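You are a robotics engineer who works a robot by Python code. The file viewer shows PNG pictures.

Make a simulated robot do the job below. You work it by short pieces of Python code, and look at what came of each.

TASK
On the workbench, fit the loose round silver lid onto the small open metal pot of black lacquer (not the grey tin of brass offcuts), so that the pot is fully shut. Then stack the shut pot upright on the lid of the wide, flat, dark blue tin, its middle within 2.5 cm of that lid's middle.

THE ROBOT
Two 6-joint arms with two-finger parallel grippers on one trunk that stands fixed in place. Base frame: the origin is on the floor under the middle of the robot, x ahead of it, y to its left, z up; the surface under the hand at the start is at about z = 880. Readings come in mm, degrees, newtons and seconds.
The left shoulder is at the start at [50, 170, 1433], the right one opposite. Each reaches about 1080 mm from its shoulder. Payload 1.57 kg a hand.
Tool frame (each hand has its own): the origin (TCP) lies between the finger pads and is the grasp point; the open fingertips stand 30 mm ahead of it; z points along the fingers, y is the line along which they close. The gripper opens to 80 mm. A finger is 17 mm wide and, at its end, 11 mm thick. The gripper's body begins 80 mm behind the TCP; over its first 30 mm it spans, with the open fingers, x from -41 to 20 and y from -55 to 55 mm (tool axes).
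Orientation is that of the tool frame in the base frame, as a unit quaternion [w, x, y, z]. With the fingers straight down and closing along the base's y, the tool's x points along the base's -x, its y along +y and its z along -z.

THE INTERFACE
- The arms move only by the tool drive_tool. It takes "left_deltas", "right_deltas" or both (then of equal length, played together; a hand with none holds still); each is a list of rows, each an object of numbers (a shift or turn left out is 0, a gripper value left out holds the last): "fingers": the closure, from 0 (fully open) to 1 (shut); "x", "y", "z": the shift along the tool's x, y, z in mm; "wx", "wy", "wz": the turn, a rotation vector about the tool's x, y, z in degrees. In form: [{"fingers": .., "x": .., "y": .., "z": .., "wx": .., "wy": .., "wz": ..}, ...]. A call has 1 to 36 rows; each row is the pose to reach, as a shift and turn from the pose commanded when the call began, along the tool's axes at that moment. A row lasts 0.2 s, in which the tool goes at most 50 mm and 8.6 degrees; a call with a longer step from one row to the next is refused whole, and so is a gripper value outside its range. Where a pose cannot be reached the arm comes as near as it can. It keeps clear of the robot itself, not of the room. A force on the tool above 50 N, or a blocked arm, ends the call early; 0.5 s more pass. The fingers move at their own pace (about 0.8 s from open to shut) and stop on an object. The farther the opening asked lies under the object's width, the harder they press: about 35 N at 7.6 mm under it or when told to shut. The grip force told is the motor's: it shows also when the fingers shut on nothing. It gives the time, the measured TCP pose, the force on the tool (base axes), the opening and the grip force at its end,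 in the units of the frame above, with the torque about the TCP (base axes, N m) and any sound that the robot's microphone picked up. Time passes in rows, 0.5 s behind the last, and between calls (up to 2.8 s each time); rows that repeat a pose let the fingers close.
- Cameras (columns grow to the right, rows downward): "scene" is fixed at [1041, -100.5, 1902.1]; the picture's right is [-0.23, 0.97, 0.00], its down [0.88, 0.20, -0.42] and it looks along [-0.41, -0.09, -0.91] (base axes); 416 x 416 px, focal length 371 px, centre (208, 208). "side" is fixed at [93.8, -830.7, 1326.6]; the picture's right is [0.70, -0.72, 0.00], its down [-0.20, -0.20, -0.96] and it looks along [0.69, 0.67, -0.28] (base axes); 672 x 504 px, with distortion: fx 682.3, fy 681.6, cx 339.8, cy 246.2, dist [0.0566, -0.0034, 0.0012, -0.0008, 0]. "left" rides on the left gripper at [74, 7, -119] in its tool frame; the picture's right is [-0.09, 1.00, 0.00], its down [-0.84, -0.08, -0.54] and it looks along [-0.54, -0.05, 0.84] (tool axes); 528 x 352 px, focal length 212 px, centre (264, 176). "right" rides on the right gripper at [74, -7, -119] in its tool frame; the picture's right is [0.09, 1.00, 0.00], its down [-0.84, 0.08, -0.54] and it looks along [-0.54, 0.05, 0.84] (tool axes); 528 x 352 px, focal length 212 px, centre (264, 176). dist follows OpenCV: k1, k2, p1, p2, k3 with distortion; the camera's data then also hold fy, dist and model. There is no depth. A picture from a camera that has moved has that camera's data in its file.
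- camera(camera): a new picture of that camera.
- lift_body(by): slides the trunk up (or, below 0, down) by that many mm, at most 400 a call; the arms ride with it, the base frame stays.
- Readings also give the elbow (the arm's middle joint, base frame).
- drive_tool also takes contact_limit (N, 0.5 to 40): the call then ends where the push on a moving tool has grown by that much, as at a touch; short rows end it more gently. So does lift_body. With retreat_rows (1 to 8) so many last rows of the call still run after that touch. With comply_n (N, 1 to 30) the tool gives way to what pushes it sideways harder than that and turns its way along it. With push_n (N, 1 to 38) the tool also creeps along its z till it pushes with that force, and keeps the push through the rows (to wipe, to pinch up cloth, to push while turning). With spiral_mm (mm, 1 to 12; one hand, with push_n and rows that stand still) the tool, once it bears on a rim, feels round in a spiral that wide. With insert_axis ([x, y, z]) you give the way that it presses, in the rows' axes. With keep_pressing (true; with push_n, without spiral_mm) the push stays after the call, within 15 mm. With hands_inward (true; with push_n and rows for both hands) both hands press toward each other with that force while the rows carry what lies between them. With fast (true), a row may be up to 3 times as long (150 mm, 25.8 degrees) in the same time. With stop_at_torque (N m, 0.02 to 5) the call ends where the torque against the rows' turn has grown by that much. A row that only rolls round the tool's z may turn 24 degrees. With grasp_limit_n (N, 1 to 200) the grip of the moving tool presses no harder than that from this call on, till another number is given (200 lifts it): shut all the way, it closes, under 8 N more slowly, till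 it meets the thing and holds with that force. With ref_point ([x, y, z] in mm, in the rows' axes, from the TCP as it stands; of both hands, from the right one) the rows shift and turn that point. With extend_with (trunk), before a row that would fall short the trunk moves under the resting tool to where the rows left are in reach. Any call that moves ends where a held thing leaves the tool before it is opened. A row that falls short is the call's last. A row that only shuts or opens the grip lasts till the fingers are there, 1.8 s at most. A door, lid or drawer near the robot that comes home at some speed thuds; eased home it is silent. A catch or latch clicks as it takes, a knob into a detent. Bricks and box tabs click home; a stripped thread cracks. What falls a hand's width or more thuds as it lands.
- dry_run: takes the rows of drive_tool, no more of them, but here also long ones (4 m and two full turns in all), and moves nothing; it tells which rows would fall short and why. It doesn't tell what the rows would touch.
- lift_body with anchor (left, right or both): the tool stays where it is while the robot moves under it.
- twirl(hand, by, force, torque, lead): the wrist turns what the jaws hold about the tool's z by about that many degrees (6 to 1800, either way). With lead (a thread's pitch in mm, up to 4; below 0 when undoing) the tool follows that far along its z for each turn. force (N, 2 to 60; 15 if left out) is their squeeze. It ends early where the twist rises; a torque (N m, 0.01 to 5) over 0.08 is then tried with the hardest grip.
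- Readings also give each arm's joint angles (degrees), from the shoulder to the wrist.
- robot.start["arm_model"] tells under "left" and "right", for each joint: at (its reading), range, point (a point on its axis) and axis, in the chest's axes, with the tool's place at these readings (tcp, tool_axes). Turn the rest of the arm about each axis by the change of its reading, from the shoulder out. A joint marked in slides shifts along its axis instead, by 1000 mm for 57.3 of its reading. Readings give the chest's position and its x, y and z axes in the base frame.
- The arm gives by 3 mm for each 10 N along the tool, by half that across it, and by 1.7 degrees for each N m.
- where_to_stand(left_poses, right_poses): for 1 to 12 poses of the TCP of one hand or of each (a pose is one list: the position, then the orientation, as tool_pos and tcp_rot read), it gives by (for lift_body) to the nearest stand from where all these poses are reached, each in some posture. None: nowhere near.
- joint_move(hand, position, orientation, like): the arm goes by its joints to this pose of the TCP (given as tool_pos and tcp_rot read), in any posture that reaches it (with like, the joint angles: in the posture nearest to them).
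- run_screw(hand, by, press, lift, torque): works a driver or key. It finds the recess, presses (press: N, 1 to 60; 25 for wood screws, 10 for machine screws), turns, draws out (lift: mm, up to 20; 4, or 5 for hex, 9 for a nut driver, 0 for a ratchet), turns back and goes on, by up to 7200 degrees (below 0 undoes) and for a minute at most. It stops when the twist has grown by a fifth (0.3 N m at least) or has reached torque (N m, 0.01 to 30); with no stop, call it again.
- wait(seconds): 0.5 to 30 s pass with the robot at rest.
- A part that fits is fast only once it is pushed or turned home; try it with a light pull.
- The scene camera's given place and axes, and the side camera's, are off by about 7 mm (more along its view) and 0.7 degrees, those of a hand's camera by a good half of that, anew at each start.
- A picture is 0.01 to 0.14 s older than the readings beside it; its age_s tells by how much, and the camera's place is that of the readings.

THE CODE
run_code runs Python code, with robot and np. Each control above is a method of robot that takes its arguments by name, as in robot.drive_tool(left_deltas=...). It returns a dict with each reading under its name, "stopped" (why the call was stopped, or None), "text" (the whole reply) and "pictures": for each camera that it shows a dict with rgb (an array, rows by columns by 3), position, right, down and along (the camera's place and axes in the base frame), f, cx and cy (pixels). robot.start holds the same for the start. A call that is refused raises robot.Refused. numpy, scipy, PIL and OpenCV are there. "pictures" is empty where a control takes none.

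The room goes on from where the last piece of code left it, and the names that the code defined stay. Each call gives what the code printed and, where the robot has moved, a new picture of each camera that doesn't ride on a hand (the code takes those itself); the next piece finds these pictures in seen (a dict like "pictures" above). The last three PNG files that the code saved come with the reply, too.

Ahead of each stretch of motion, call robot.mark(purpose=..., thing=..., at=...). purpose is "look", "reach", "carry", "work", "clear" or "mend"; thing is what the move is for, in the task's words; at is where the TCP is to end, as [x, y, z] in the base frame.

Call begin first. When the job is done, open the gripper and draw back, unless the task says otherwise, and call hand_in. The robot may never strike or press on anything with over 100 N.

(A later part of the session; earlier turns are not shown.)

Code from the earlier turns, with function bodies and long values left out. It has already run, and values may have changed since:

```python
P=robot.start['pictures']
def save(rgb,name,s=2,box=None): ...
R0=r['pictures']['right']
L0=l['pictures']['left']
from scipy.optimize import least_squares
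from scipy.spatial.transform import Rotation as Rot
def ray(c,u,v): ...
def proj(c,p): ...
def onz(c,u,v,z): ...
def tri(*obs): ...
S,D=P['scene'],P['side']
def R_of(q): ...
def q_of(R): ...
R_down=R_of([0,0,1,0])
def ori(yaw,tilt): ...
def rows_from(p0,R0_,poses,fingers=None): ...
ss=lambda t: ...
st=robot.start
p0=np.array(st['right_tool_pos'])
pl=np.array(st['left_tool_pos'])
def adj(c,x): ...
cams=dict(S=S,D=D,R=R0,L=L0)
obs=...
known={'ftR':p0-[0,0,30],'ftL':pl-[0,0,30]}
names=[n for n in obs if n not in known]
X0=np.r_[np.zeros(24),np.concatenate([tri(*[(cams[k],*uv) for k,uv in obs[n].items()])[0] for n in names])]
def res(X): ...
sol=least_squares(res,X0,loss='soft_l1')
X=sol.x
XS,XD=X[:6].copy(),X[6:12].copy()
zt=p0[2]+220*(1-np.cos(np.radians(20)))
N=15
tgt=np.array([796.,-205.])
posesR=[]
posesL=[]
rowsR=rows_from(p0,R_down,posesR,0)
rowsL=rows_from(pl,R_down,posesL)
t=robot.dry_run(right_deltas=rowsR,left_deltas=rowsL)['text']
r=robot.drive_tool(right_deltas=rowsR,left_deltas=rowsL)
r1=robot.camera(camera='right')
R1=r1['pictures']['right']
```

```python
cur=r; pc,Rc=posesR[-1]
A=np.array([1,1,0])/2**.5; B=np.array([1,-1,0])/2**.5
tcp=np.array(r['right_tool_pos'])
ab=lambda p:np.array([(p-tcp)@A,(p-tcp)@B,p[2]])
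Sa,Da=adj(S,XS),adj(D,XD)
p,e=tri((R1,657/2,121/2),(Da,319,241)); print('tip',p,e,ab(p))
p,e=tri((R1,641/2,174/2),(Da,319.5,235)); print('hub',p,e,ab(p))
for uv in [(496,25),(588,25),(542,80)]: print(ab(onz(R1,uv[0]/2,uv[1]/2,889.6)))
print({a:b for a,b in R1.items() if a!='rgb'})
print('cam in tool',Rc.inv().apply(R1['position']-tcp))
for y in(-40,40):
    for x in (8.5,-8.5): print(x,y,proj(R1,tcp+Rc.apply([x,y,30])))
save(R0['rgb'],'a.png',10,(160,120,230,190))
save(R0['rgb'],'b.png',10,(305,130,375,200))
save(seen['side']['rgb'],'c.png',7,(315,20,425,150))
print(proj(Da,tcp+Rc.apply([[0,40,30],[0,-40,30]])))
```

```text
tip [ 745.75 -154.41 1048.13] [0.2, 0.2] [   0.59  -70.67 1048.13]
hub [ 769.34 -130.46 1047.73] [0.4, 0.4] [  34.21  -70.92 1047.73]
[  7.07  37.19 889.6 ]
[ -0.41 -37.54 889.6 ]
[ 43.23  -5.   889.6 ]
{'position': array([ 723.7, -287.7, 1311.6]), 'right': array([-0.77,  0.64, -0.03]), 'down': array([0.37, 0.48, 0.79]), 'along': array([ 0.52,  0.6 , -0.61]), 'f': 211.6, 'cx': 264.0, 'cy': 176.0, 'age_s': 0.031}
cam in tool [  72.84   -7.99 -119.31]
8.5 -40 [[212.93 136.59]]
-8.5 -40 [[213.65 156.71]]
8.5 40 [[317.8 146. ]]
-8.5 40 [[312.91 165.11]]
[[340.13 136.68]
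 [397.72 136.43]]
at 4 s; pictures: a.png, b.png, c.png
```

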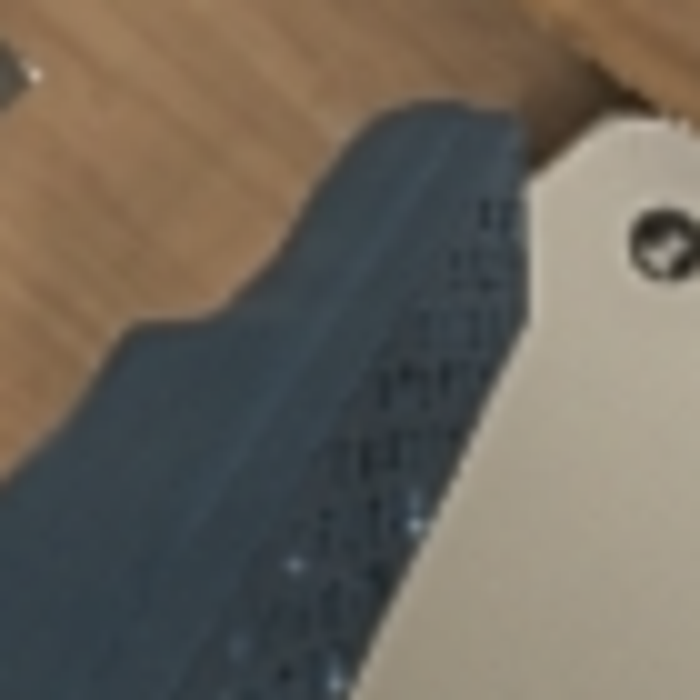

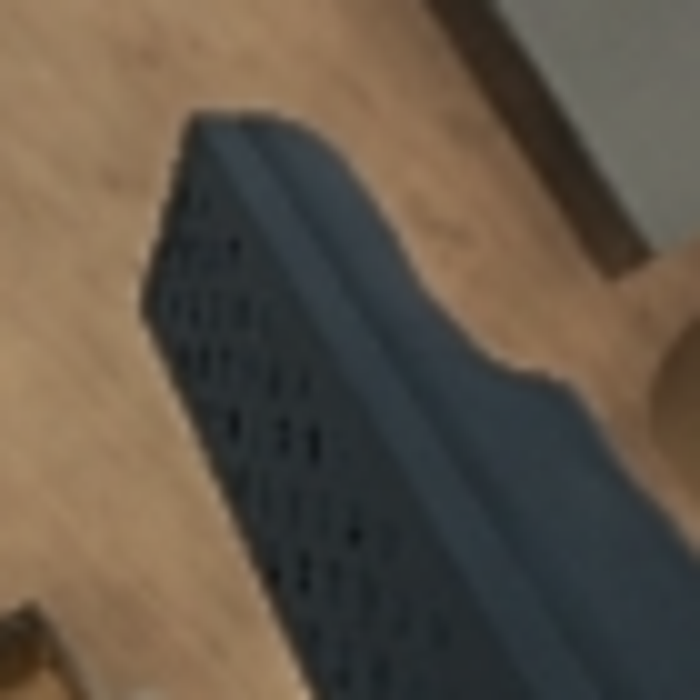

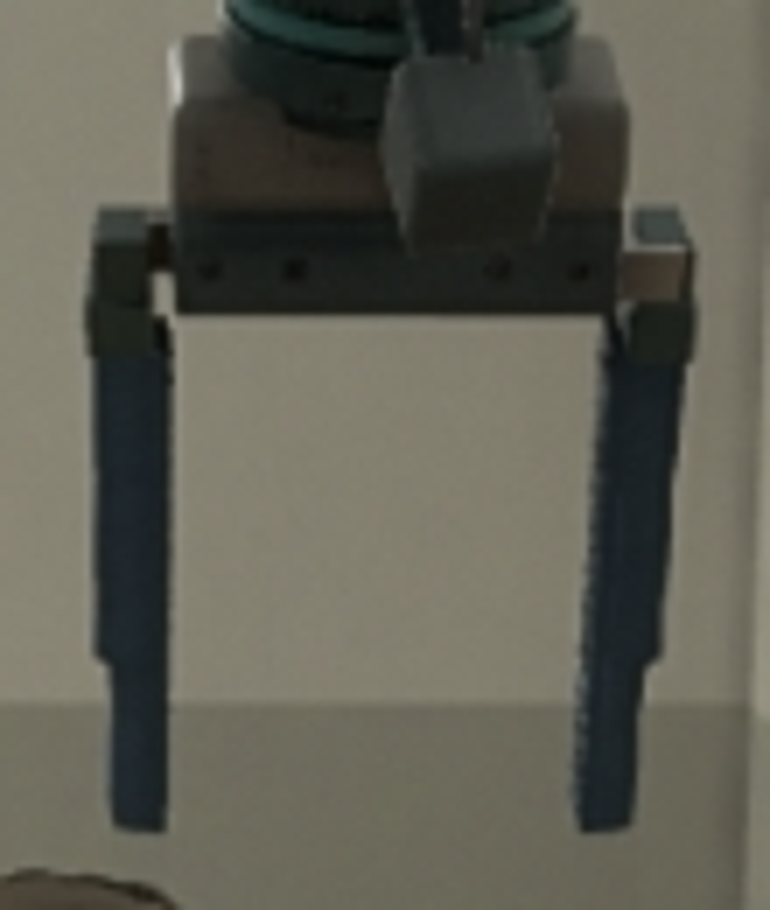

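```python
views=[(R0,p0,R_down),(R1,tcp,Rc)]
seen1=seen
r=robot.lift_body(by=-285); print(r['text'])
R2=robot.camera(camera='right')['pictures']['right']; save(R2['rgb'],'right.png',2)
save(R2['rgb'],'a.png',6,(185,60,355,190))
```

```text
time_s: 7.4
left_tool_pos: [601.7, 169.6, 927.2]
left_tcp_rot: [0.0, 0.0, 1.0, 0.0]
left_wrist_force: [-0.1, -0.7, 0.2]
left_wrist_torque: [-0.03, 0.01, 0.04]
left_grip_width: 80.2
left_gripper_force: 0.2
left_joint angles: [0.0, 0.0, 3.0, 5.6, 0.0, -90.0, 0.0]
left_elbow: [503.2, 170.2, 1146.5]
right_tool_pos: [794.1, -205.3, 939.6]
right_tcp_rot: [0.159, -0.379, 0.909, 0.066]
right_wrist_force: [-0.1, 0.1, -0.4]
right_wrist_torque: [-0.02, -0.01, -0.01]
right_grip_width: 79.9
right_gripper_force: 0.1
right_joint angles: [7.2, 0.0, 8.5, 8.5, 16.0, -78.0, -54.1]
right_elbow: [640.7, -245.7, 1147.6]
trunk travel left (down, up): [-653.0, 317.0]
chest position: [0.8, -0.8, 1147.2]
chest axes: [[1.0, 0.0, -0.0014], [0.0, 1.0, 0.0001], [0.0014, -0.0001, 1.0]]
at 7 s; pictures: scene, side, right.png, a.png
```

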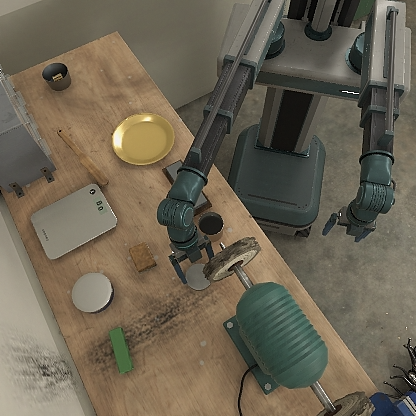

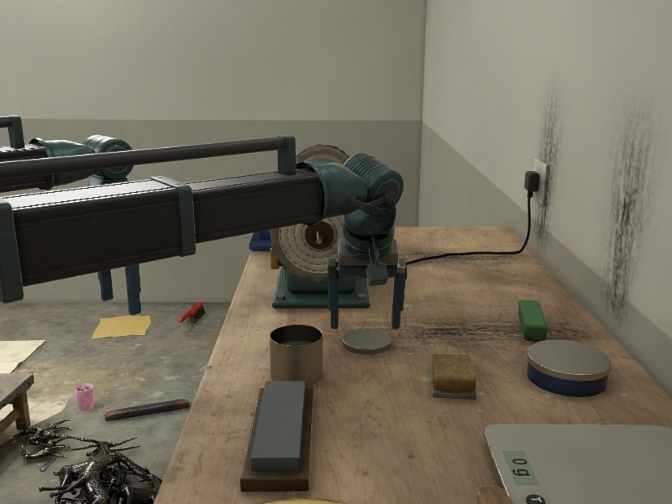

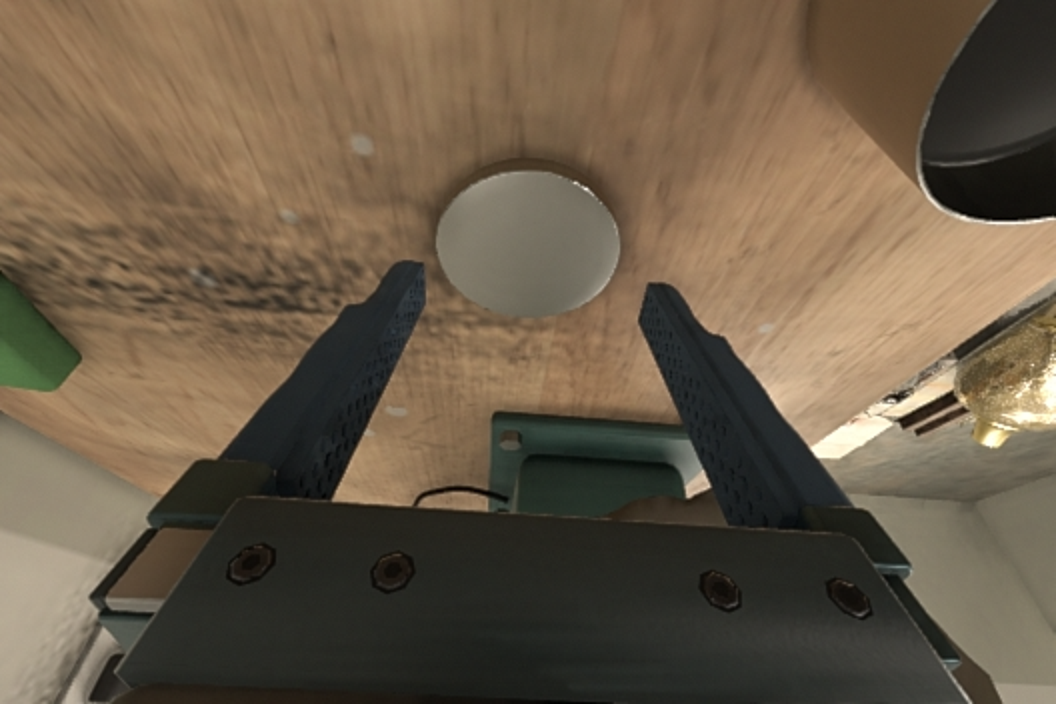

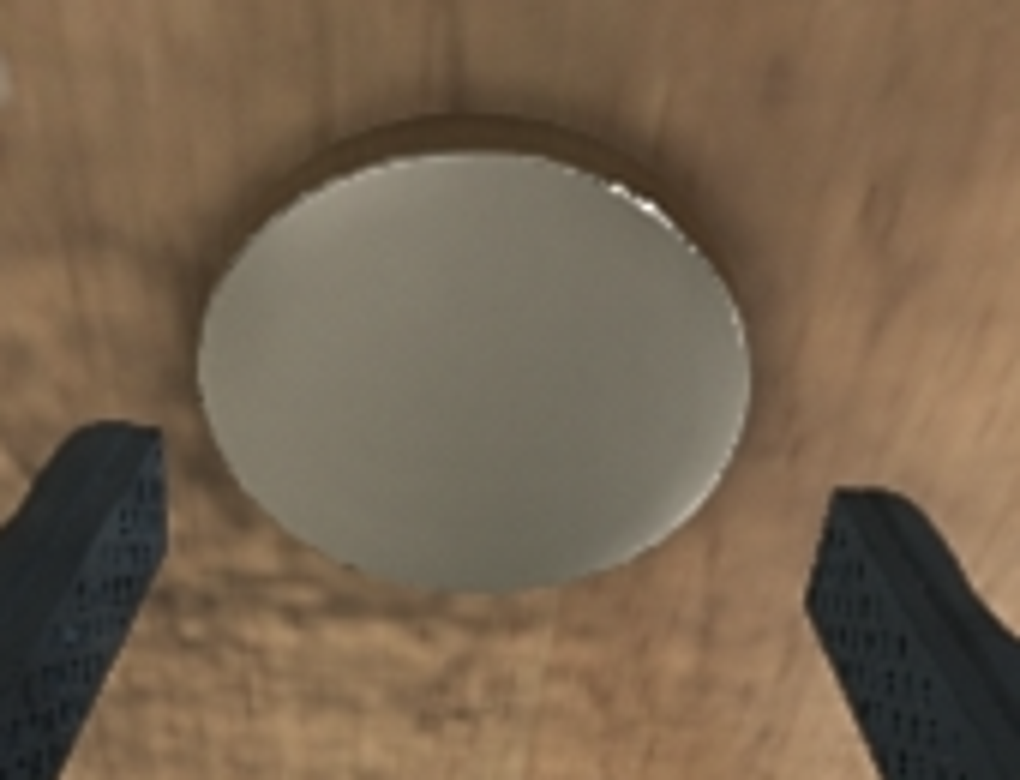

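```python
tcp2=np.array(r['right_tool_pos']); seen2=seen
print('cam in tool',Rc.inv().apply(R2['position']-tcp2), R_down.inv().apply(R0['position']-p0))
np.set_printoptions(precision=4)
for c,Rt in((R0,R_down),(R1,Rc),(R2,Rc)): print([Rt.inv().apply(np.array(c[k])) for k in('right','down','along')])
np.set_printoptions(precision=2)
save(R2['rgb'],'a.png',7,(395,0,528,130))
save(seen['side']['rgb'],'b.png',9,(320,290,420,365))
save(R1['rgb'],'c.png',6,(195,0,355,125))
```

```text
cam in tool [  71.53   -6.43 -119.58] [  73.8   -7.  -120. ]
[array([0.092 , 0.9957, 0.    ]), array([-0.8368,  0.0773, -0.5421]), array([-0.5398,  0.0499,  0.8403])]
[array([ 0.0966,  0.9954, -0.0012]), array([-0.8371,  0.0805, -0.5411]), array([-0.5384,  0.0532,  0.841 ])]
[array([ 0.096 ,  0.9954, -0.0019]), array([-0.838 ,  0.0797, -0.5398]), array([-0.5372,  0.0535,  0.8418])]
at 7 s; pictures: a.png, b.png, c.png
```

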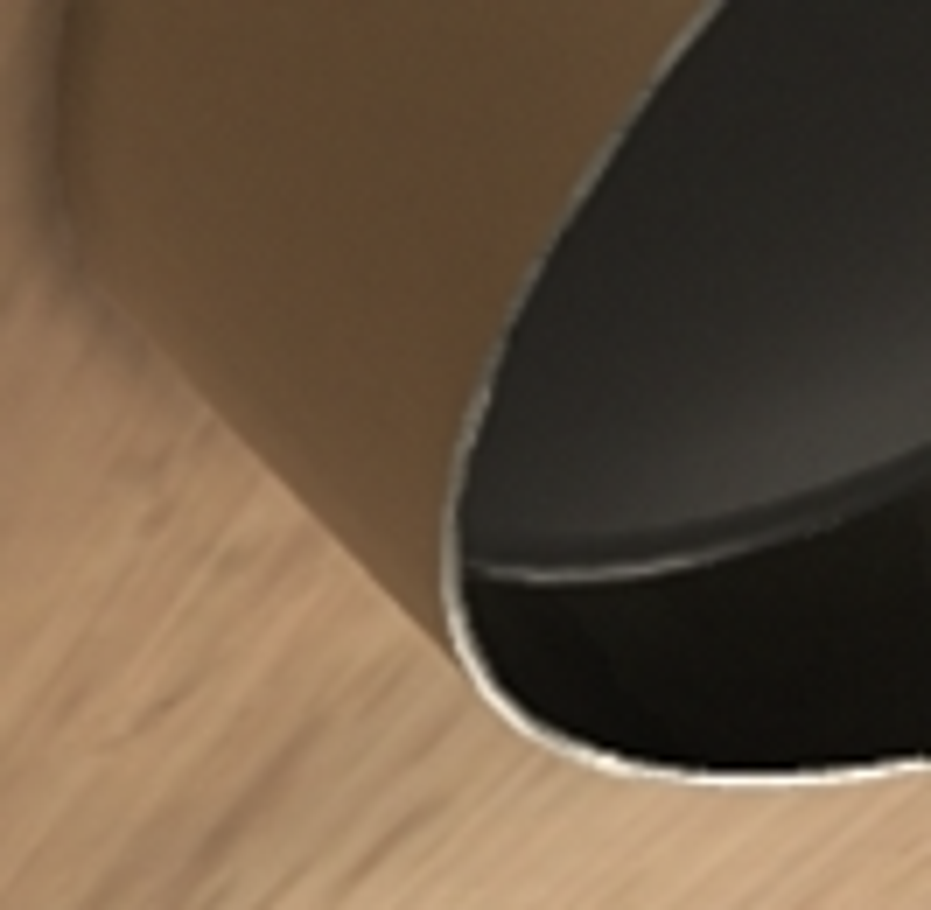

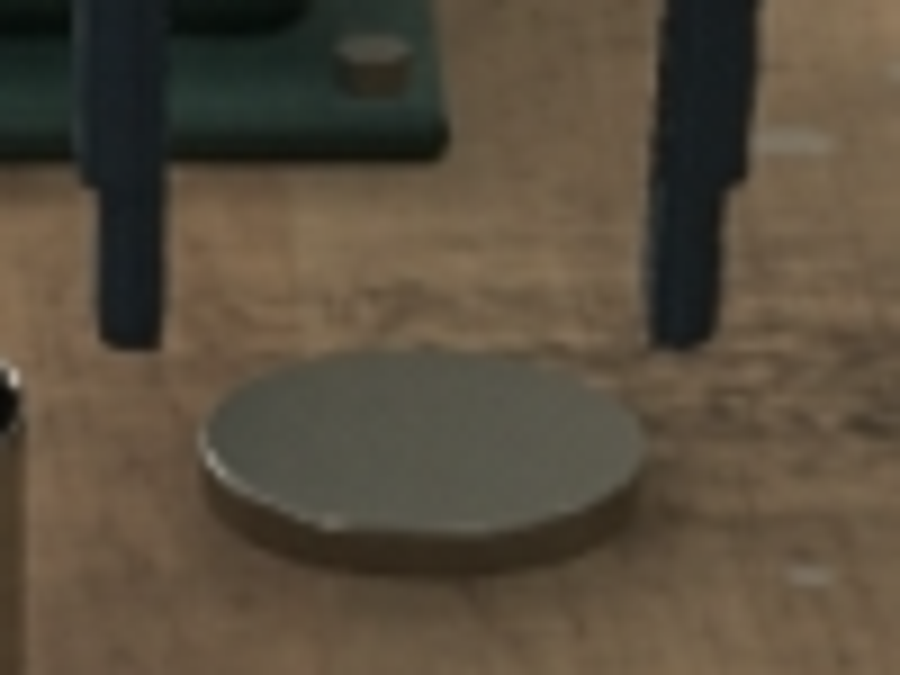

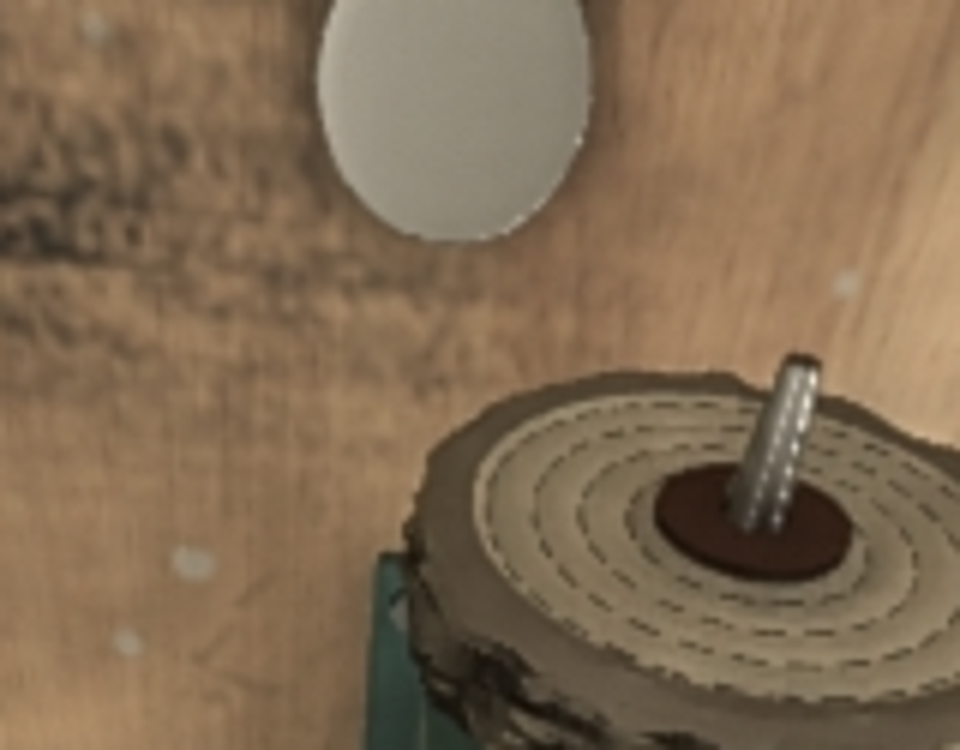

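```python
CT=dict(position=np.array([74,-7,-119.3]),right=np.array([0.092,0.9957,0.]),down=np.array([-0.8368,0.0773,-0.5421]),along=np.array([-0.5398,0.0499,0.8403]),f=211.6,cx=264.,cy=176.)
Mn=np.array([CT['right'],CT['down'],CT['along']]).T
def toolpose(c):
    M=np.array([c['right'],c['down'],c['along']]).T
    Rt=Rot.from_matrix(M@np.linalg.inv(Mn)); return np.array(c['position'])-Rt.apply(CT['position']),Rt
def place(ct,p,Rt):
    c=dict(ct); c['position']=p+Rt.apply(ct['position'])
    for k in('right','down','along'): c[k]=Rt.apply(ct[k])
    return c
def Z(pts,o,s): return np.array(pts,float)/s+np.array(o)
hv={'R0':(R0,p0),'R1':(R1,tcp),'R2':(R2,tcp2)}
for k,(c,t) in hv.items(): print(k,toolpose(c)[0],t)
pts={
 'spot':dict(S=(229.7,230),D=(255+50/6,310+338/6),R0=(340+413/6,130+207/6)),
 'spot2':dict(S=(173.5,278),D=(410.1,354),R1=(195+96/6,27/6),R2=(288/2,217/2)),
 'spot3':dict(S=(609/3,1030/3),D=(320+790/9,290+142/9),R1=(195+194/6,563/6),R2=(396/2,411/2)),
 'spot4':dict(S=(605/3,1088/3),R1=(195+127/6,643/6)),
 'spot5':dict(R0=(340+449/6,130+408/6),R1=(195+846/6,285/6),R2=(766/2,328/2)),
 'tip':dict(S=(221,242.8),D=(319,241),R1=(195+802/6,361/6)),
 'boltL':dict(D=(200+404/5,130+831/5),R0=(340+596/6,130+568/6)),
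 'boltR':dict(S=(690/3,975/3),D=(320+374/9,290+47/9),R2=(511/2,443/2)),
 'knot':dict(S=(250.2,216.3),R0=(340+612/6,130+90/6)),
 'hole':dict(S=(180/3,396/3),R0=(234/2,82/2)),
 'btn':dict(S=(277/3,574/3),R0=(454/2,289/2)),
}
circ={
 'lid':dict(R2=Z([(198,370),(212,305),(250,238),(330,180),(400,157),(470,150),(550,160),(640,197),(700,253),(738,318),(750,380),(738,432),(700,493),(630,551),(560,581),(480,594),(410,587),(340,565),(270,516),(218,440)],(185,60),6),
            R1=Z([(318,80),(330,5),(335,165),(390,225),(455,242),(520,223),(580,145),(592,80),(582,5)],(195,0),6),
            D=Z([(199,440),(648,440),(423,349),(423,533),(330,526),(240,490)],(320,290),9),
            S=Z([(158,770),(290,638),(290,900),(195,865),(200,672),(380,860)],(170,200),10)),
 'pot':dict(R2=Z([(707,0),(610,135),(515,305),(465,420),(441,550),(452,645),(500,718),(600,772),(760,786),(920,772)],(395,0),7),
            D=Z([(88,155),(408,148),(248,87),(248,217),(150,205),(350,201)],(255,310),6),
            S=Z([(283,230),(542,235),(412,118),(412,352)],(170,200),10),
            R0=Z([(246,330),(452,278),(375,229),(325,388),(290,260),(410,355)],(340,130),6)),
 'tin':dict(D=Z([(167,200),(665,265),(340,119),(490,330),(280,290),(560,163)],(500,320),6),
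            S=Z([(216,882),(336,872),(280,818),(270,938)],(0,0),3),
            R0=Z([(494,480),(569,484),(530,453)],(0,0),2)),
}
bots={'lid':dict(R2=Z([(470,112),(400,122),(340,145),(550,127),(620,160)],(185,60),6),D=Z([(423,576),(300,560),(550,556)],(320,290),9))}
fing=[((8.5,-1),(212.2,131.5)),((-8.5,-1),(212.8,152)),((8.5,1),(324.2,141.4)),((-8.5,1),(319.2,160.5))]
sidef={'R1':[(315+167/7,20+831/7),(315+580/7,20+831/7)],'R2':[(320+162/9,290+351/9),(320+651/9,290+351/9)]}
c0={'lid':[803,-198,889.6,37.5],'pot':[660,-196,941.5,36],'tin':[915,-464,911,52]}
TH=np.linspace(0,2*np.pi,181)
def cdist(c,C,uv,Rt=None):
    ring=np.stack([np.cos(TH),np.sin(TH),0*TH],1)*C[3]
    if Rt is not None: ring=Rt.apply(ring)
    q=proj(c,ring+C[:3]); a=q[:-1]; d=q[1:]-a; out=[]
    for p in uv:
        t=np.clip(((p-a)*d).sum(1)/(d*d).sum(1),0,1); e=p-a-t[:,None]*d; i=np.argmin((e*e).sum(1))
        out.append((d[i,0]*e[i,1]-d[i,1]*e[i,0])/np.linalg.norm(d[i]))
    return np.array(out)
def solve():
    base=dict(S=Sa,D=Da,**{k:v[0] for k,v in hv.items()})
    par={'S':XS,'D':XD,'M':np.zeros(6),'g':np.array([40.5,30,8.5]),'zt':np.array([881.5])}
    for k in hv: par['v'+k]=np.zeros(6)
    for n in pts: par['p'+n]=tri(*[(base[k],*uv) for k,uv in pts[n].items()])[0]
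    for n in circ: par['c'+n]=np.array(c0[n],float)
    keys=list(par); idx=np.cumsum([0]+[len(par[k]) for k in keys])
    un=lambda X:{k:X[idx[i]:idx[i+1]] for i,k in enumerate(keys)}
    tp={k:toolpose(v[0]) for k,v in hv.items()}
    def build(p):
        ct=adj(CT,p['M']); cs=dict(S=adj(S,p['S']),D=adj(D,p['D'])); T={}
        for k in hv:
            T[k]=(tp[k][0]+p['v'+k][:3],Rot.from_rotvec(np.radians(p['v'+k][3:]))*tp[k][1]); cs[k]=place(ct,*T[k])
        return ct,cs,T
    def res(X,dbg=False):
        p=un(X); ct,cs,T=build(p); o={}
        for k in'SD': o['prior'+k]=np.r_[p[k][:3]/5,p[k][3:]/.5]
        o['M']=np.r_[p['M'][:3]/3.5,p['M'][3:]/.35]; o['g']=(p['g']-[40.3,30,8.5])/[.5,.7,.4]
        for k in hv: o['v'+k]=np.r_[p['v'+k][:3]/.9,(T[k][0]-hv[k][1])/.9,p['v'+k][3:]/.12]
        for n in pts:
            for k,uv in pts[n].items(): o[n+k]=(proj(cs[k],p['p'+n])[0]-uv)/.5
            if n.startswith('spot'): o[n+'z']=(p['p'+n][2:]-p['zt'])/.3
        for n in circ:
            for k,uv in circ[n].items(): o[n+k]=cdist(cs[k],p['c'+n],uv)/.5
        for n in bots:
            C=p['c'+n].copy(); C[2]=p['zt'][0]
            for k,uv in bots[n].items(): o['b'+n+k]=cdist(cs[k],C,uv)/.5
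        g=p['g']
        o['fing']=np.concatenate([(proj(ct,[np.sign(x)*g[2],s*g[0],g[1]])[0]-uv)/.5 for (x,s),uv in fing])
        for k in sidef: o['sf'+k]=((proj(cs['D'],T[k][0]+T[k][1].apply([[g[2],g[0],g[1]],[g[2],-g[0],g[1]]]))-sidef[k])/.5).ravel()
        return o if dbg else np.concatenate(list(o.values()))
    s=least_squares(res,np.concatenate([par[k] for k in keys]),loss='soft_l1',f_scale=1.5,max_nfev=40,x_scale='jac')
    p=un(s.x); sd=un(np.sqrt(np.diag(np.linalg.inv(s.jac.T@s.jac))))
    for k in keys:
        if not k.startswith('p'): print(k,p[k],'+-',sd[k])
    print({k:round(float(np.abs(v).max()),1) for k,v in res(s.x,True).items() if np.abs(v).max()>1.5})
    return (p,)+build(p)
par,ct,cs,T=solve()
d=par['clid'][:3]-T['R2'][0]; print('lid rel tcp a,b,z',d@A,d@B,d[2],'table',par['zt']-T['R2'][0][2],T['R2'][0])
```

```text
R0 [ 496.4 -502.9 1212.1] [ 496.2 -502.9 1211.4]
R1 [ 796.34 -204.5  1224.66] [ 795.3 -204.8 1224.4]
R2 [ 794.72 -203.18  940.39] [ 794.1 -205.3  939.6]
S [ 7.09 -0.47  0.77 -0.66 -0.18  0.5 ] +- [4.88 3.76 3.1  0.23 0.27 0.21]
D [-0.07 -2.01 -2.74 -0.25  0.16 -0.02] +- [2.85 2.78 2.9  0.17 0.14 0.18]
M [-7.86 -1.1   4.78  0.22  0.15  0.17] +- [0.55 0.45 1.14 0.14 0.15 0.14]
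g [40.73 29.86  8.16] +- [0.25 0.7  0.19]
zt [880.84] +- [1.23]
vR0 [-0.23  0.   -0.5  -0.06 -0.    0.08] +- [0.61 0.61 0.63 0.11 0.11 0.12]
vR1 [-0.89 -0.4  -0.24 -0.06  0.05 -0.02] +- [0.62 0.58 0.56 0.11 0.11 0.11]
vR2 [ 0.07 -0.52 -0.09  0.11  0.03 -0.07] +- [0.6  0.71 0.61 0.13 0.11 0.11]
clid [ 806.34 -197.05  888.36   37.21] +- [0.84 0.93 1.21 0.19]
cpot [ 664.24 -196.04  940.27   35.85] +- [0.84 0.87 1.15 0.24]
ctin [ 918.9  -463.1   911.42   53.35] +- [1.77 1.17 1.54 0.38]
{'M': 2.2, 'vR2': 1.8, 'spot2S': 33.0, 'spot2D': 41.1, 'lidR2': 1.6, 'lidD': 1.6, 'tinR0': 3.8, 'blidR2': 1.6}
lid rel tcp a,b,z 12.860248938566798 3.4591552536638477 -51.942982607888666 table [-59.47] [ 794.8  -203.69  940.3 ]
at 7 s; pictures: none, as the robot has not moved
```

```python
pts['spot2']=dict(S=(173.5,278),D=(410.1,354),R2=(361.5/2,145/2))
pts['spot6']=dict(R1=(195+96/6,27/6),R2=(288/2,217/2))
circ['tin']['R0']=Z([(494,480),(530,453)],(0,0),2)
par,ct,cs,T=solve()
d=par['clid'][:3]-T['R2'][0]; print('lid rel tcp a,b,z',d@A,d@B,d[2],'table',par['zt']-T['R2'][0][2],T['R2'][0])
print(T['R2'][1].as_matrix().round(4).tolist())
```

```text
S [ 8.18 -0.18  0.9  -0.7  -0.1   0.44] +- [5.06 3.8  3.12 0.23 0.28 0.21]
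D [-1.46 -2.   -2.76 -0.19  0.19 -0.09] +- [2.87 2.8  2.88 0.17 0.15 0.18]
M [-7.68 -1.09  3.87  0.27  0.21  0.13] +- [0.55 0.46 1.12 0.14 0.15 0.14]
g [40.91 29.87  8.2 ] +- [0.26 0.69 0.19]
zt [880.71] +- [1.23]
vR0 [-0.2   0.03 -0.6  -0.07 -0.01  0.06] +- [0.61 0.61 0.64 0.12 0.11 0.11]
vR1 [-0.74 -0.28 -0.19 -0.02  0.05  0.01] +- [0.62 0.57 0.56 0.1  0.11 0.11]
vR2 [-0.09 -0.79 -0.04  0.05  0.03 -0.06] +- [0.59 0.71 0.61 0.11 0.11 0.11]
clid [ 806.15 -197.47  888.32   37.35] +- [0.83 0.94 1.22 0.18]
cpot [ 663.5  -196.24  940.41   35.86] +- [0.81 0.88 1.15 0.24]
ctin [ 917.95 -463.7   911.08   53.29] +- [1.73 1.2  1.53 0.38]
{'priorS': 1.6, 'M': 2.2, 'lidR2': 1.6, 'tinR0': 3.3, 'blidR2': 1.6}
lid rel tcp a,b,z 12.738565124031417 3.54835611176912 -52.026466469292814 table [-59.64] [ 794.63 -203.97  940.35]
[[-0.6633, -0.7094, 0.2385], [-0.6669, 0.7048, 0.2416], [-0.3395, 0.0012, -0.9406]]
at 7 s; pictures: none, as the robot has not moved
```

```python
def shift(dv,n=2,fingers=None,**kw):
    rows=rows_from(np.zeros(3),Rc,[(np.array(dv)*ss((i+1)/n),Rc) for i in range(n)],fingers)
    return robot.drive_tool(right_deltas=rows,**kw)
def show(r):
    print('\n'.join(l for l in r['text'].split('\n') if not l.startswith(('left','chest','right_elbow','right joints'))), '\nstopped:',r['stopped'])
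robot.mark(purpose='reach',thing='loose round silver lid',at=[801.5,-202,913])
r=shift(6.2*A+3.5*B,2); show(r)
r=robot.lift_body(by=-27.3,contact_limit=4); show(r)
R3=robot.camera(camera='right')['pictures']['right']; tcp3=np.array(r['right_tool_pos'])
save(R3['rgb'],'a.png',6,(185,80,355,210))
D3=robot.camera(camera='side')['pictures']['side']; save(D3['rgb'],'b.png',9,(320,290,420,365))
print(toolpose(R3)[0])
```

```text
time_s: 8.3
right_tool_pos: [800.5, -202.6, 940.6]
right_tcp_rot: [0.161, -0.378, 0.909, 0.066]
right_wrist_force: [-1.3, -0.1, -0.7]
right_wrist_torque: [-0.02, -0.01, -0.02]
right_grip_width: 79.9
right_gripper_force: 0.1
right_joint angles: [7.0, 0.0, 8.7, 8.7, 16.1, -77.9, -54.0]
trunk travel left (down, up): [-653.0, 317.0] 
stopped: None
time_s: 10.6
right_tool_pos: [801.8, -202.6, 911.3]
right_tcp_rot: [0.158, -0.378, 0.91, 0.067]
right_wrist_force: [0.4, 0.3, -0.4]
right_wrist_torque: [0.03, 0.01, -0.02]
right_grip_width: 79.9
right_gripper_force: 0.1
right_joint angles: [7.0, 0.0, 8.7, 8.7, 16.0, -77.9, -53.9]
trunk travel left (down, up): [-626.0, 344.0] 
stopped: None
[ 803.51 -201.46  912.49]
at 11 s; pictures: scene, side, a.png, b.png
```

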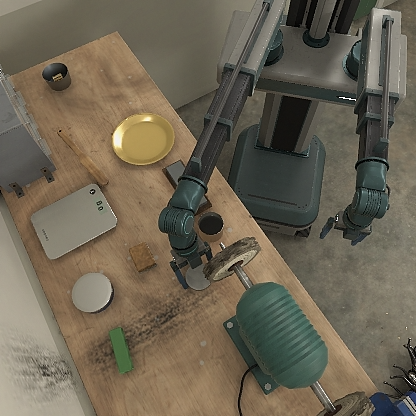

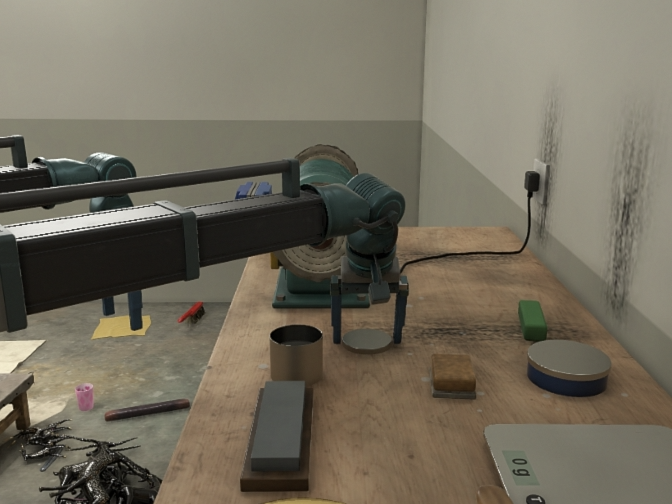

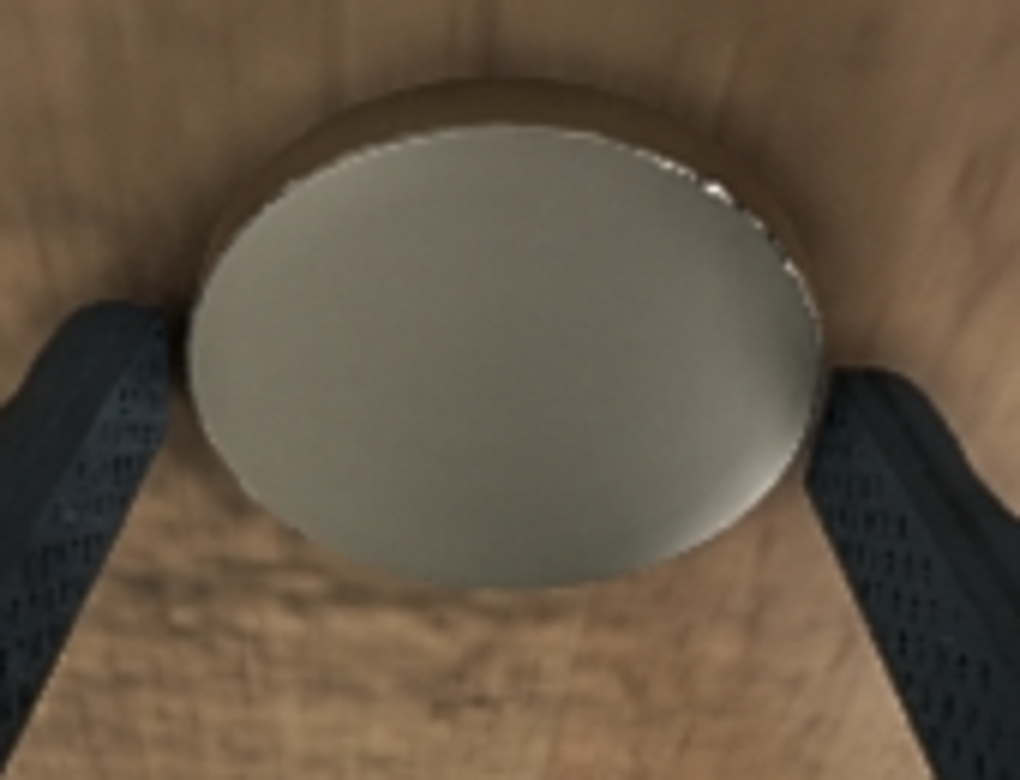

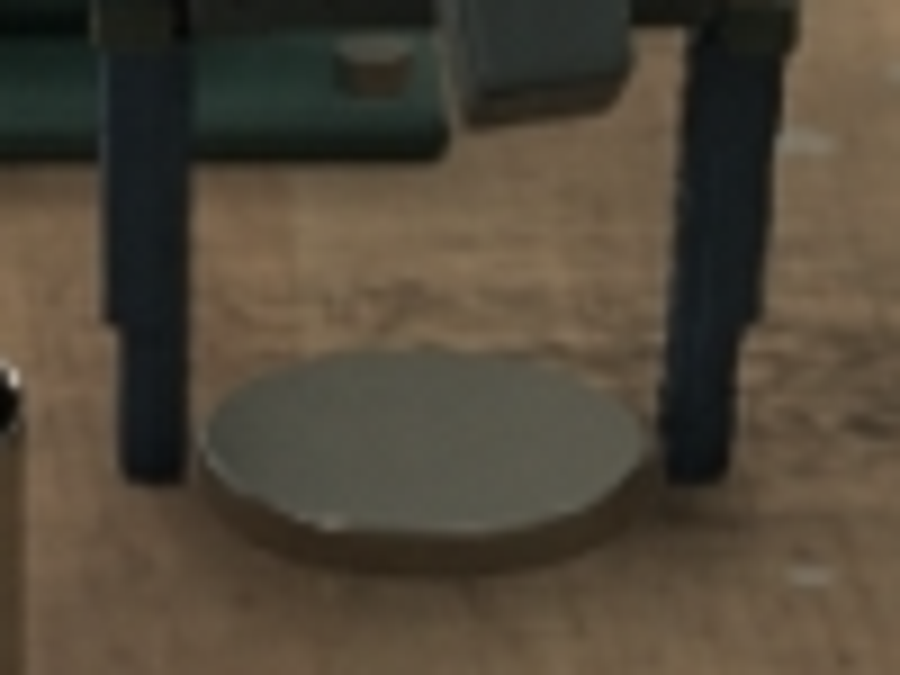

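```python
hv['R3']=(R3,tcp3)
circ['lid']['R3']=Z([(188,350),(200,295),(240,230),(330,165),(420,132),(500,124),(590,134),(690,175),(760,228),(805,295),(822,360),(808,425),(765,490),(680,550),(590,581),(510,590),(420,580),(340,555),(265,508),(205,425)],(185,80),6)
sidef['R3']=[(320+184/9,290+486/9),(320+665/9,290+485/9)]
par,ct,cs,T=solve()
d=par['clid'][:3]-T['R3'][0]; print('lid rel tcp a,b,z',d@A,d@B,d[2],'table',par['zt']-T['R3'][0][2],T['R3'][0]); print(T['R3'][1].inv().apply(d))
```

```text
S [ 8.43 -0.07  1.38 -0.69 -0.11  0.45] +- [5.08 3.79 3.08 0.23 0.28 0.21]
D [-1.55 -2.24 -2.52 -0.22  0.19 -0.08] +- [2.78 2.74 2.82 0.16 0.14 0.18]
M [-7.7  -1.11  4.01  0.27  0.2   0.12] +- [0.52 0.42 1.04 0.12 0.13 0.13]
g [40.87 29.87  8.2 ] +- [0.23 0.69 0.19]
zt [880.36] +- [1.07]
vR0 [-0.18  0.03 -0.59 -0.06 -0.01  0.06] +- [0.61 0.61 0.63 0.11 0.11 0.11]
vR1 [-0.66 -0.24 -0.2  -0.02  0.03  0.01] +- [0.6  0.55 0.56 0.1  0.1  0.11]
vR2 [ 0.16 -0.64 -0.2   0.04  0.03 -0.06] +- [0.49 0.51 0.49 0.11 0.11 0.11]
vR3 [-1.33 -0.72 -0.43 -0.    0.02 -0.  ] +- [0.52 0.53 0.53 0.12 0.12 0.12]
clid [ 806.51 -197.22  887.99   37.34] +- [0.71 0.74 1.06 0.18]
cpot [ 663.79 -196.03  940.11   35.88] +- [0.73 0.76 1.03 0.23]
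ctin [ 918.51 -463.66  910.87   53.33] +- [1.62 1.06 1.4  0.37]
{'priorS': 1.7, 'M': 2.2, 'vR2': 1.6, 'lidR2': 1.6, 'tinR0': 3.4, 'blidR2': 1.6}
lid rel tcp a,b,z 6.564310906222545 -0.43625063010715776 -24.06723888712054 table [-31.7] [ 802.18 -202.18  912.06]
[ 2.01  0.38 24.87]
at 11 s; pictures: none, as the robot has not moved
```

```python
r=robot.drive_tool(right_deltas=[dict(fingers=1)]); show(r)
if 68<r['right_grip_width']<78:
    robot.mark(purpose='carry',thing='loose round silver lid',at=[659.5,-201,966])
    r=robot.lift_body(by=78); show(r)
R4=robot.camera(camera='right')['pictures']['right']; tcp4=np.array(r['right_tool_pos'])
save(R4['rgb'],'a.png',6,(185,80,355,210))
D4=robot.camera(camera='side')['pictures']['side']; save(D4['rgb'],'b.png',9,(320,250,420,325))
save(R4['rgb'],'right.png',2)
print(toolpose(R4)[0])
```

```text
time_s: 12.0
right_tool_pos: [800.4, -202.7, 911.8]
right_tcp_rot: [0.158, -0.378, 0.91, 0.068]
right_wrist_force: [-0.7, 0.2, 0.7]
right_mean force: [-0.18, -0.18, 0.28]
right_wrist_torque: [-0.03, 0.0, 0.05]
right_grip_width: 76.1
right_gripper_force: 34.8
right_joint angles: [7.0, 0.0, 8.7, 8.7, 16.0, -78.0, -53.9]
trunk travel left (down, up): [-626.0, 344.0] 
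stopped: None
time_s: 13.4
right_tool_pos: [801.9, -202.3, 990.2]
right_tcp_rot: [0.158, -0.378, 0.91, 0.068]
right_wrist_force: [-0.6, 0.3, 0.7]
right_wrist_torque: [-0.01, 0.0, -0.03]
right_grip_width: 76.1
right_gripper_force: 34.7
right_joint angles: [7.0, 0.0, 8.7, 8.7, 16.0, -78.0, -53.9]
trunk travel left (down, up): [-704.0, 266.0] 
stopped: None
[ 803.34 -202.07  989.82]
at 13 s; pictures: scene, side, a.png, b.png, right.png
```

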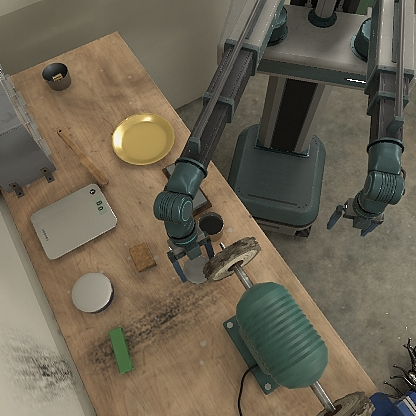

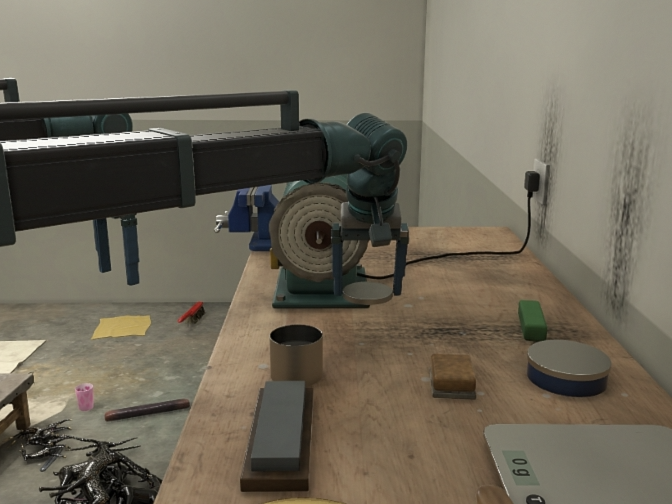

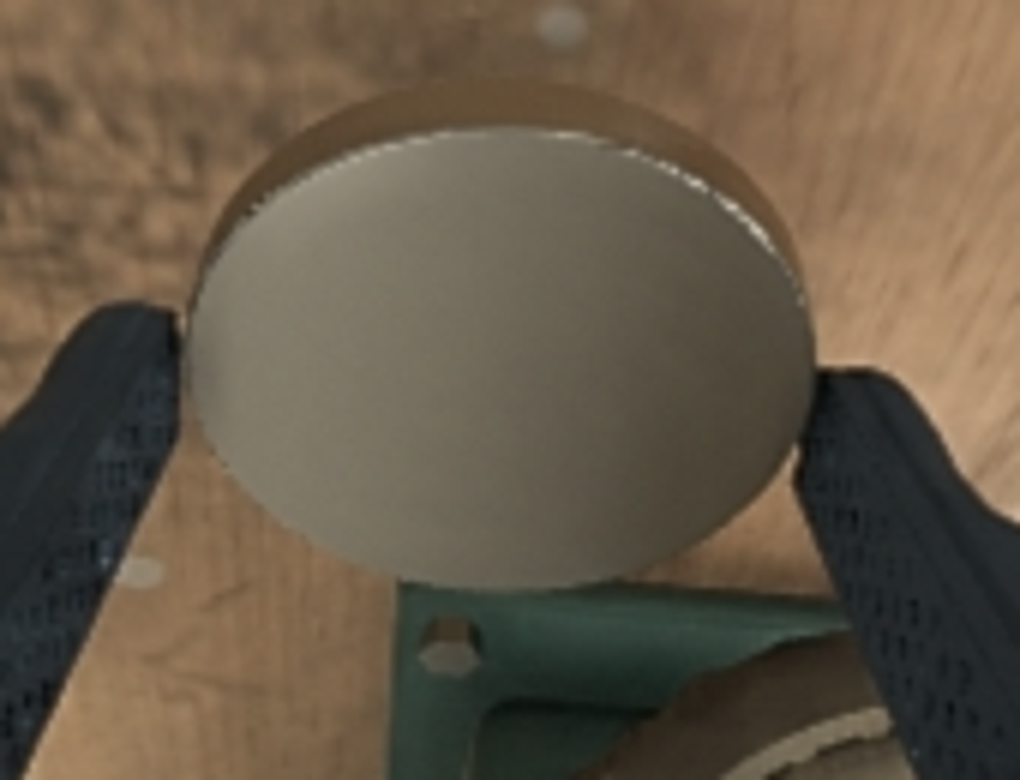

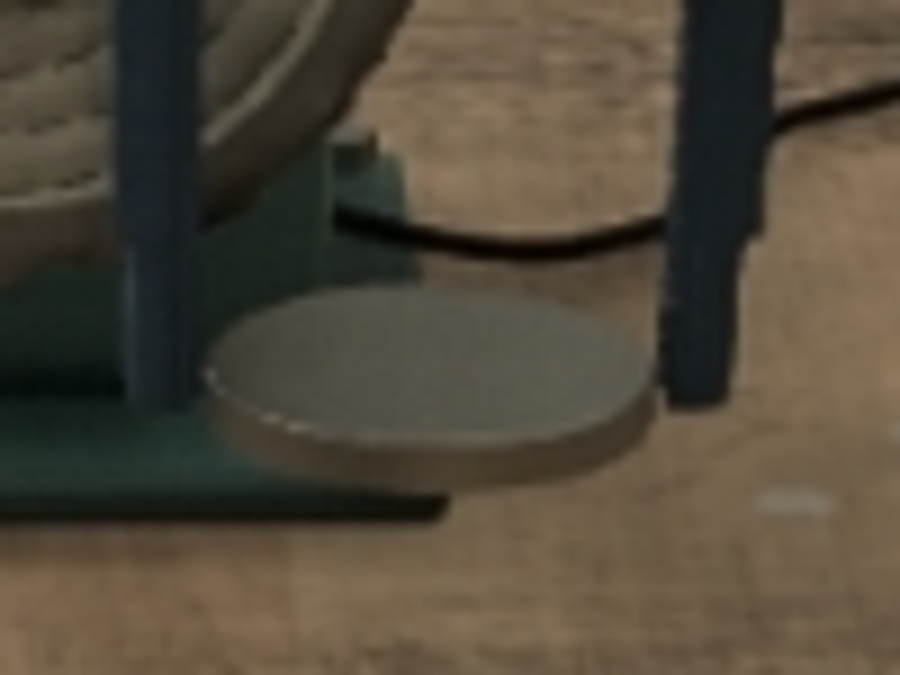

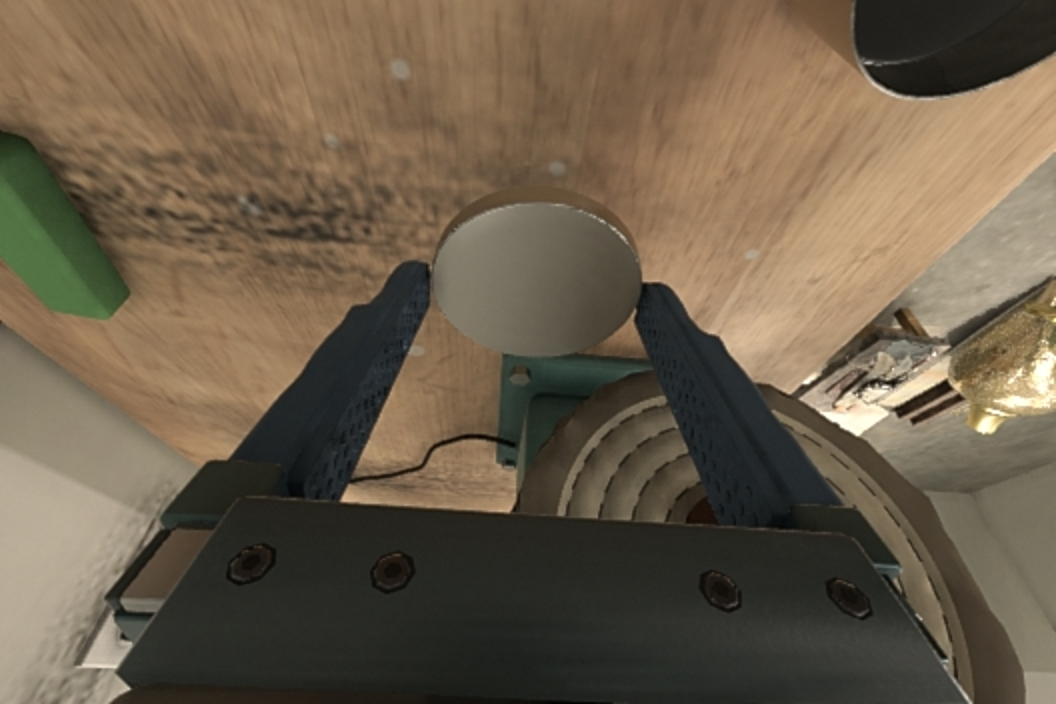

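```python
E=np.array([-143.0,1.5,0]); Cc=-75*A; N=10
poses=[]
for i in range(1,N+1):
    t=ss(i/N); poses.append((2*t*(1-t)*Cc+t*t*E,Rc))
rows=rows_from(np.zeros(3),Rc,poses)
t=robot.dry_run(right_deltas=rows)['text']; print(t); assert 'every row' in t
r=robot.drive_tool(right_deltas=rows); show(r)
R5=robot.camera(camera='right')['pictures']['right']; tcp5=np.array(r['right_tool_pos'])
save(R5['rgb'],'a.png',6,(185,50,355,190))
D5=robot.camera(camera='side')['pictures']['side']; save(D5['rgb'],'b.png',9,(245,290,345,390))
save(R5['rgb'],'right.png',2)
print(toolpose(R5)[0])
```

```text
every row is in reach
time_s: 15.8
right_tool_pos: [657.7, -202.3, 991.0]
right_tcp_rot: [0.16, -0.379, 0.909, 0.069]
right_wrist_force: [0.5, 0.2, -0.1]
right_wrist_torque: [0.05, 0.01, 0.04]
right_grip_width: 76.1
right_gripper_force: 34.8
right_joint angles: [8.8, 0.0, 4.6, 4.6, 16.4, -78.4, -55.6]
trunk travel left (down, up): [-704.0, 266.0] 
stopped: None
[ 658.39 -201.07  990.54]
at 16 s; pictures: scene, side, a.png, b.png, right.png
```

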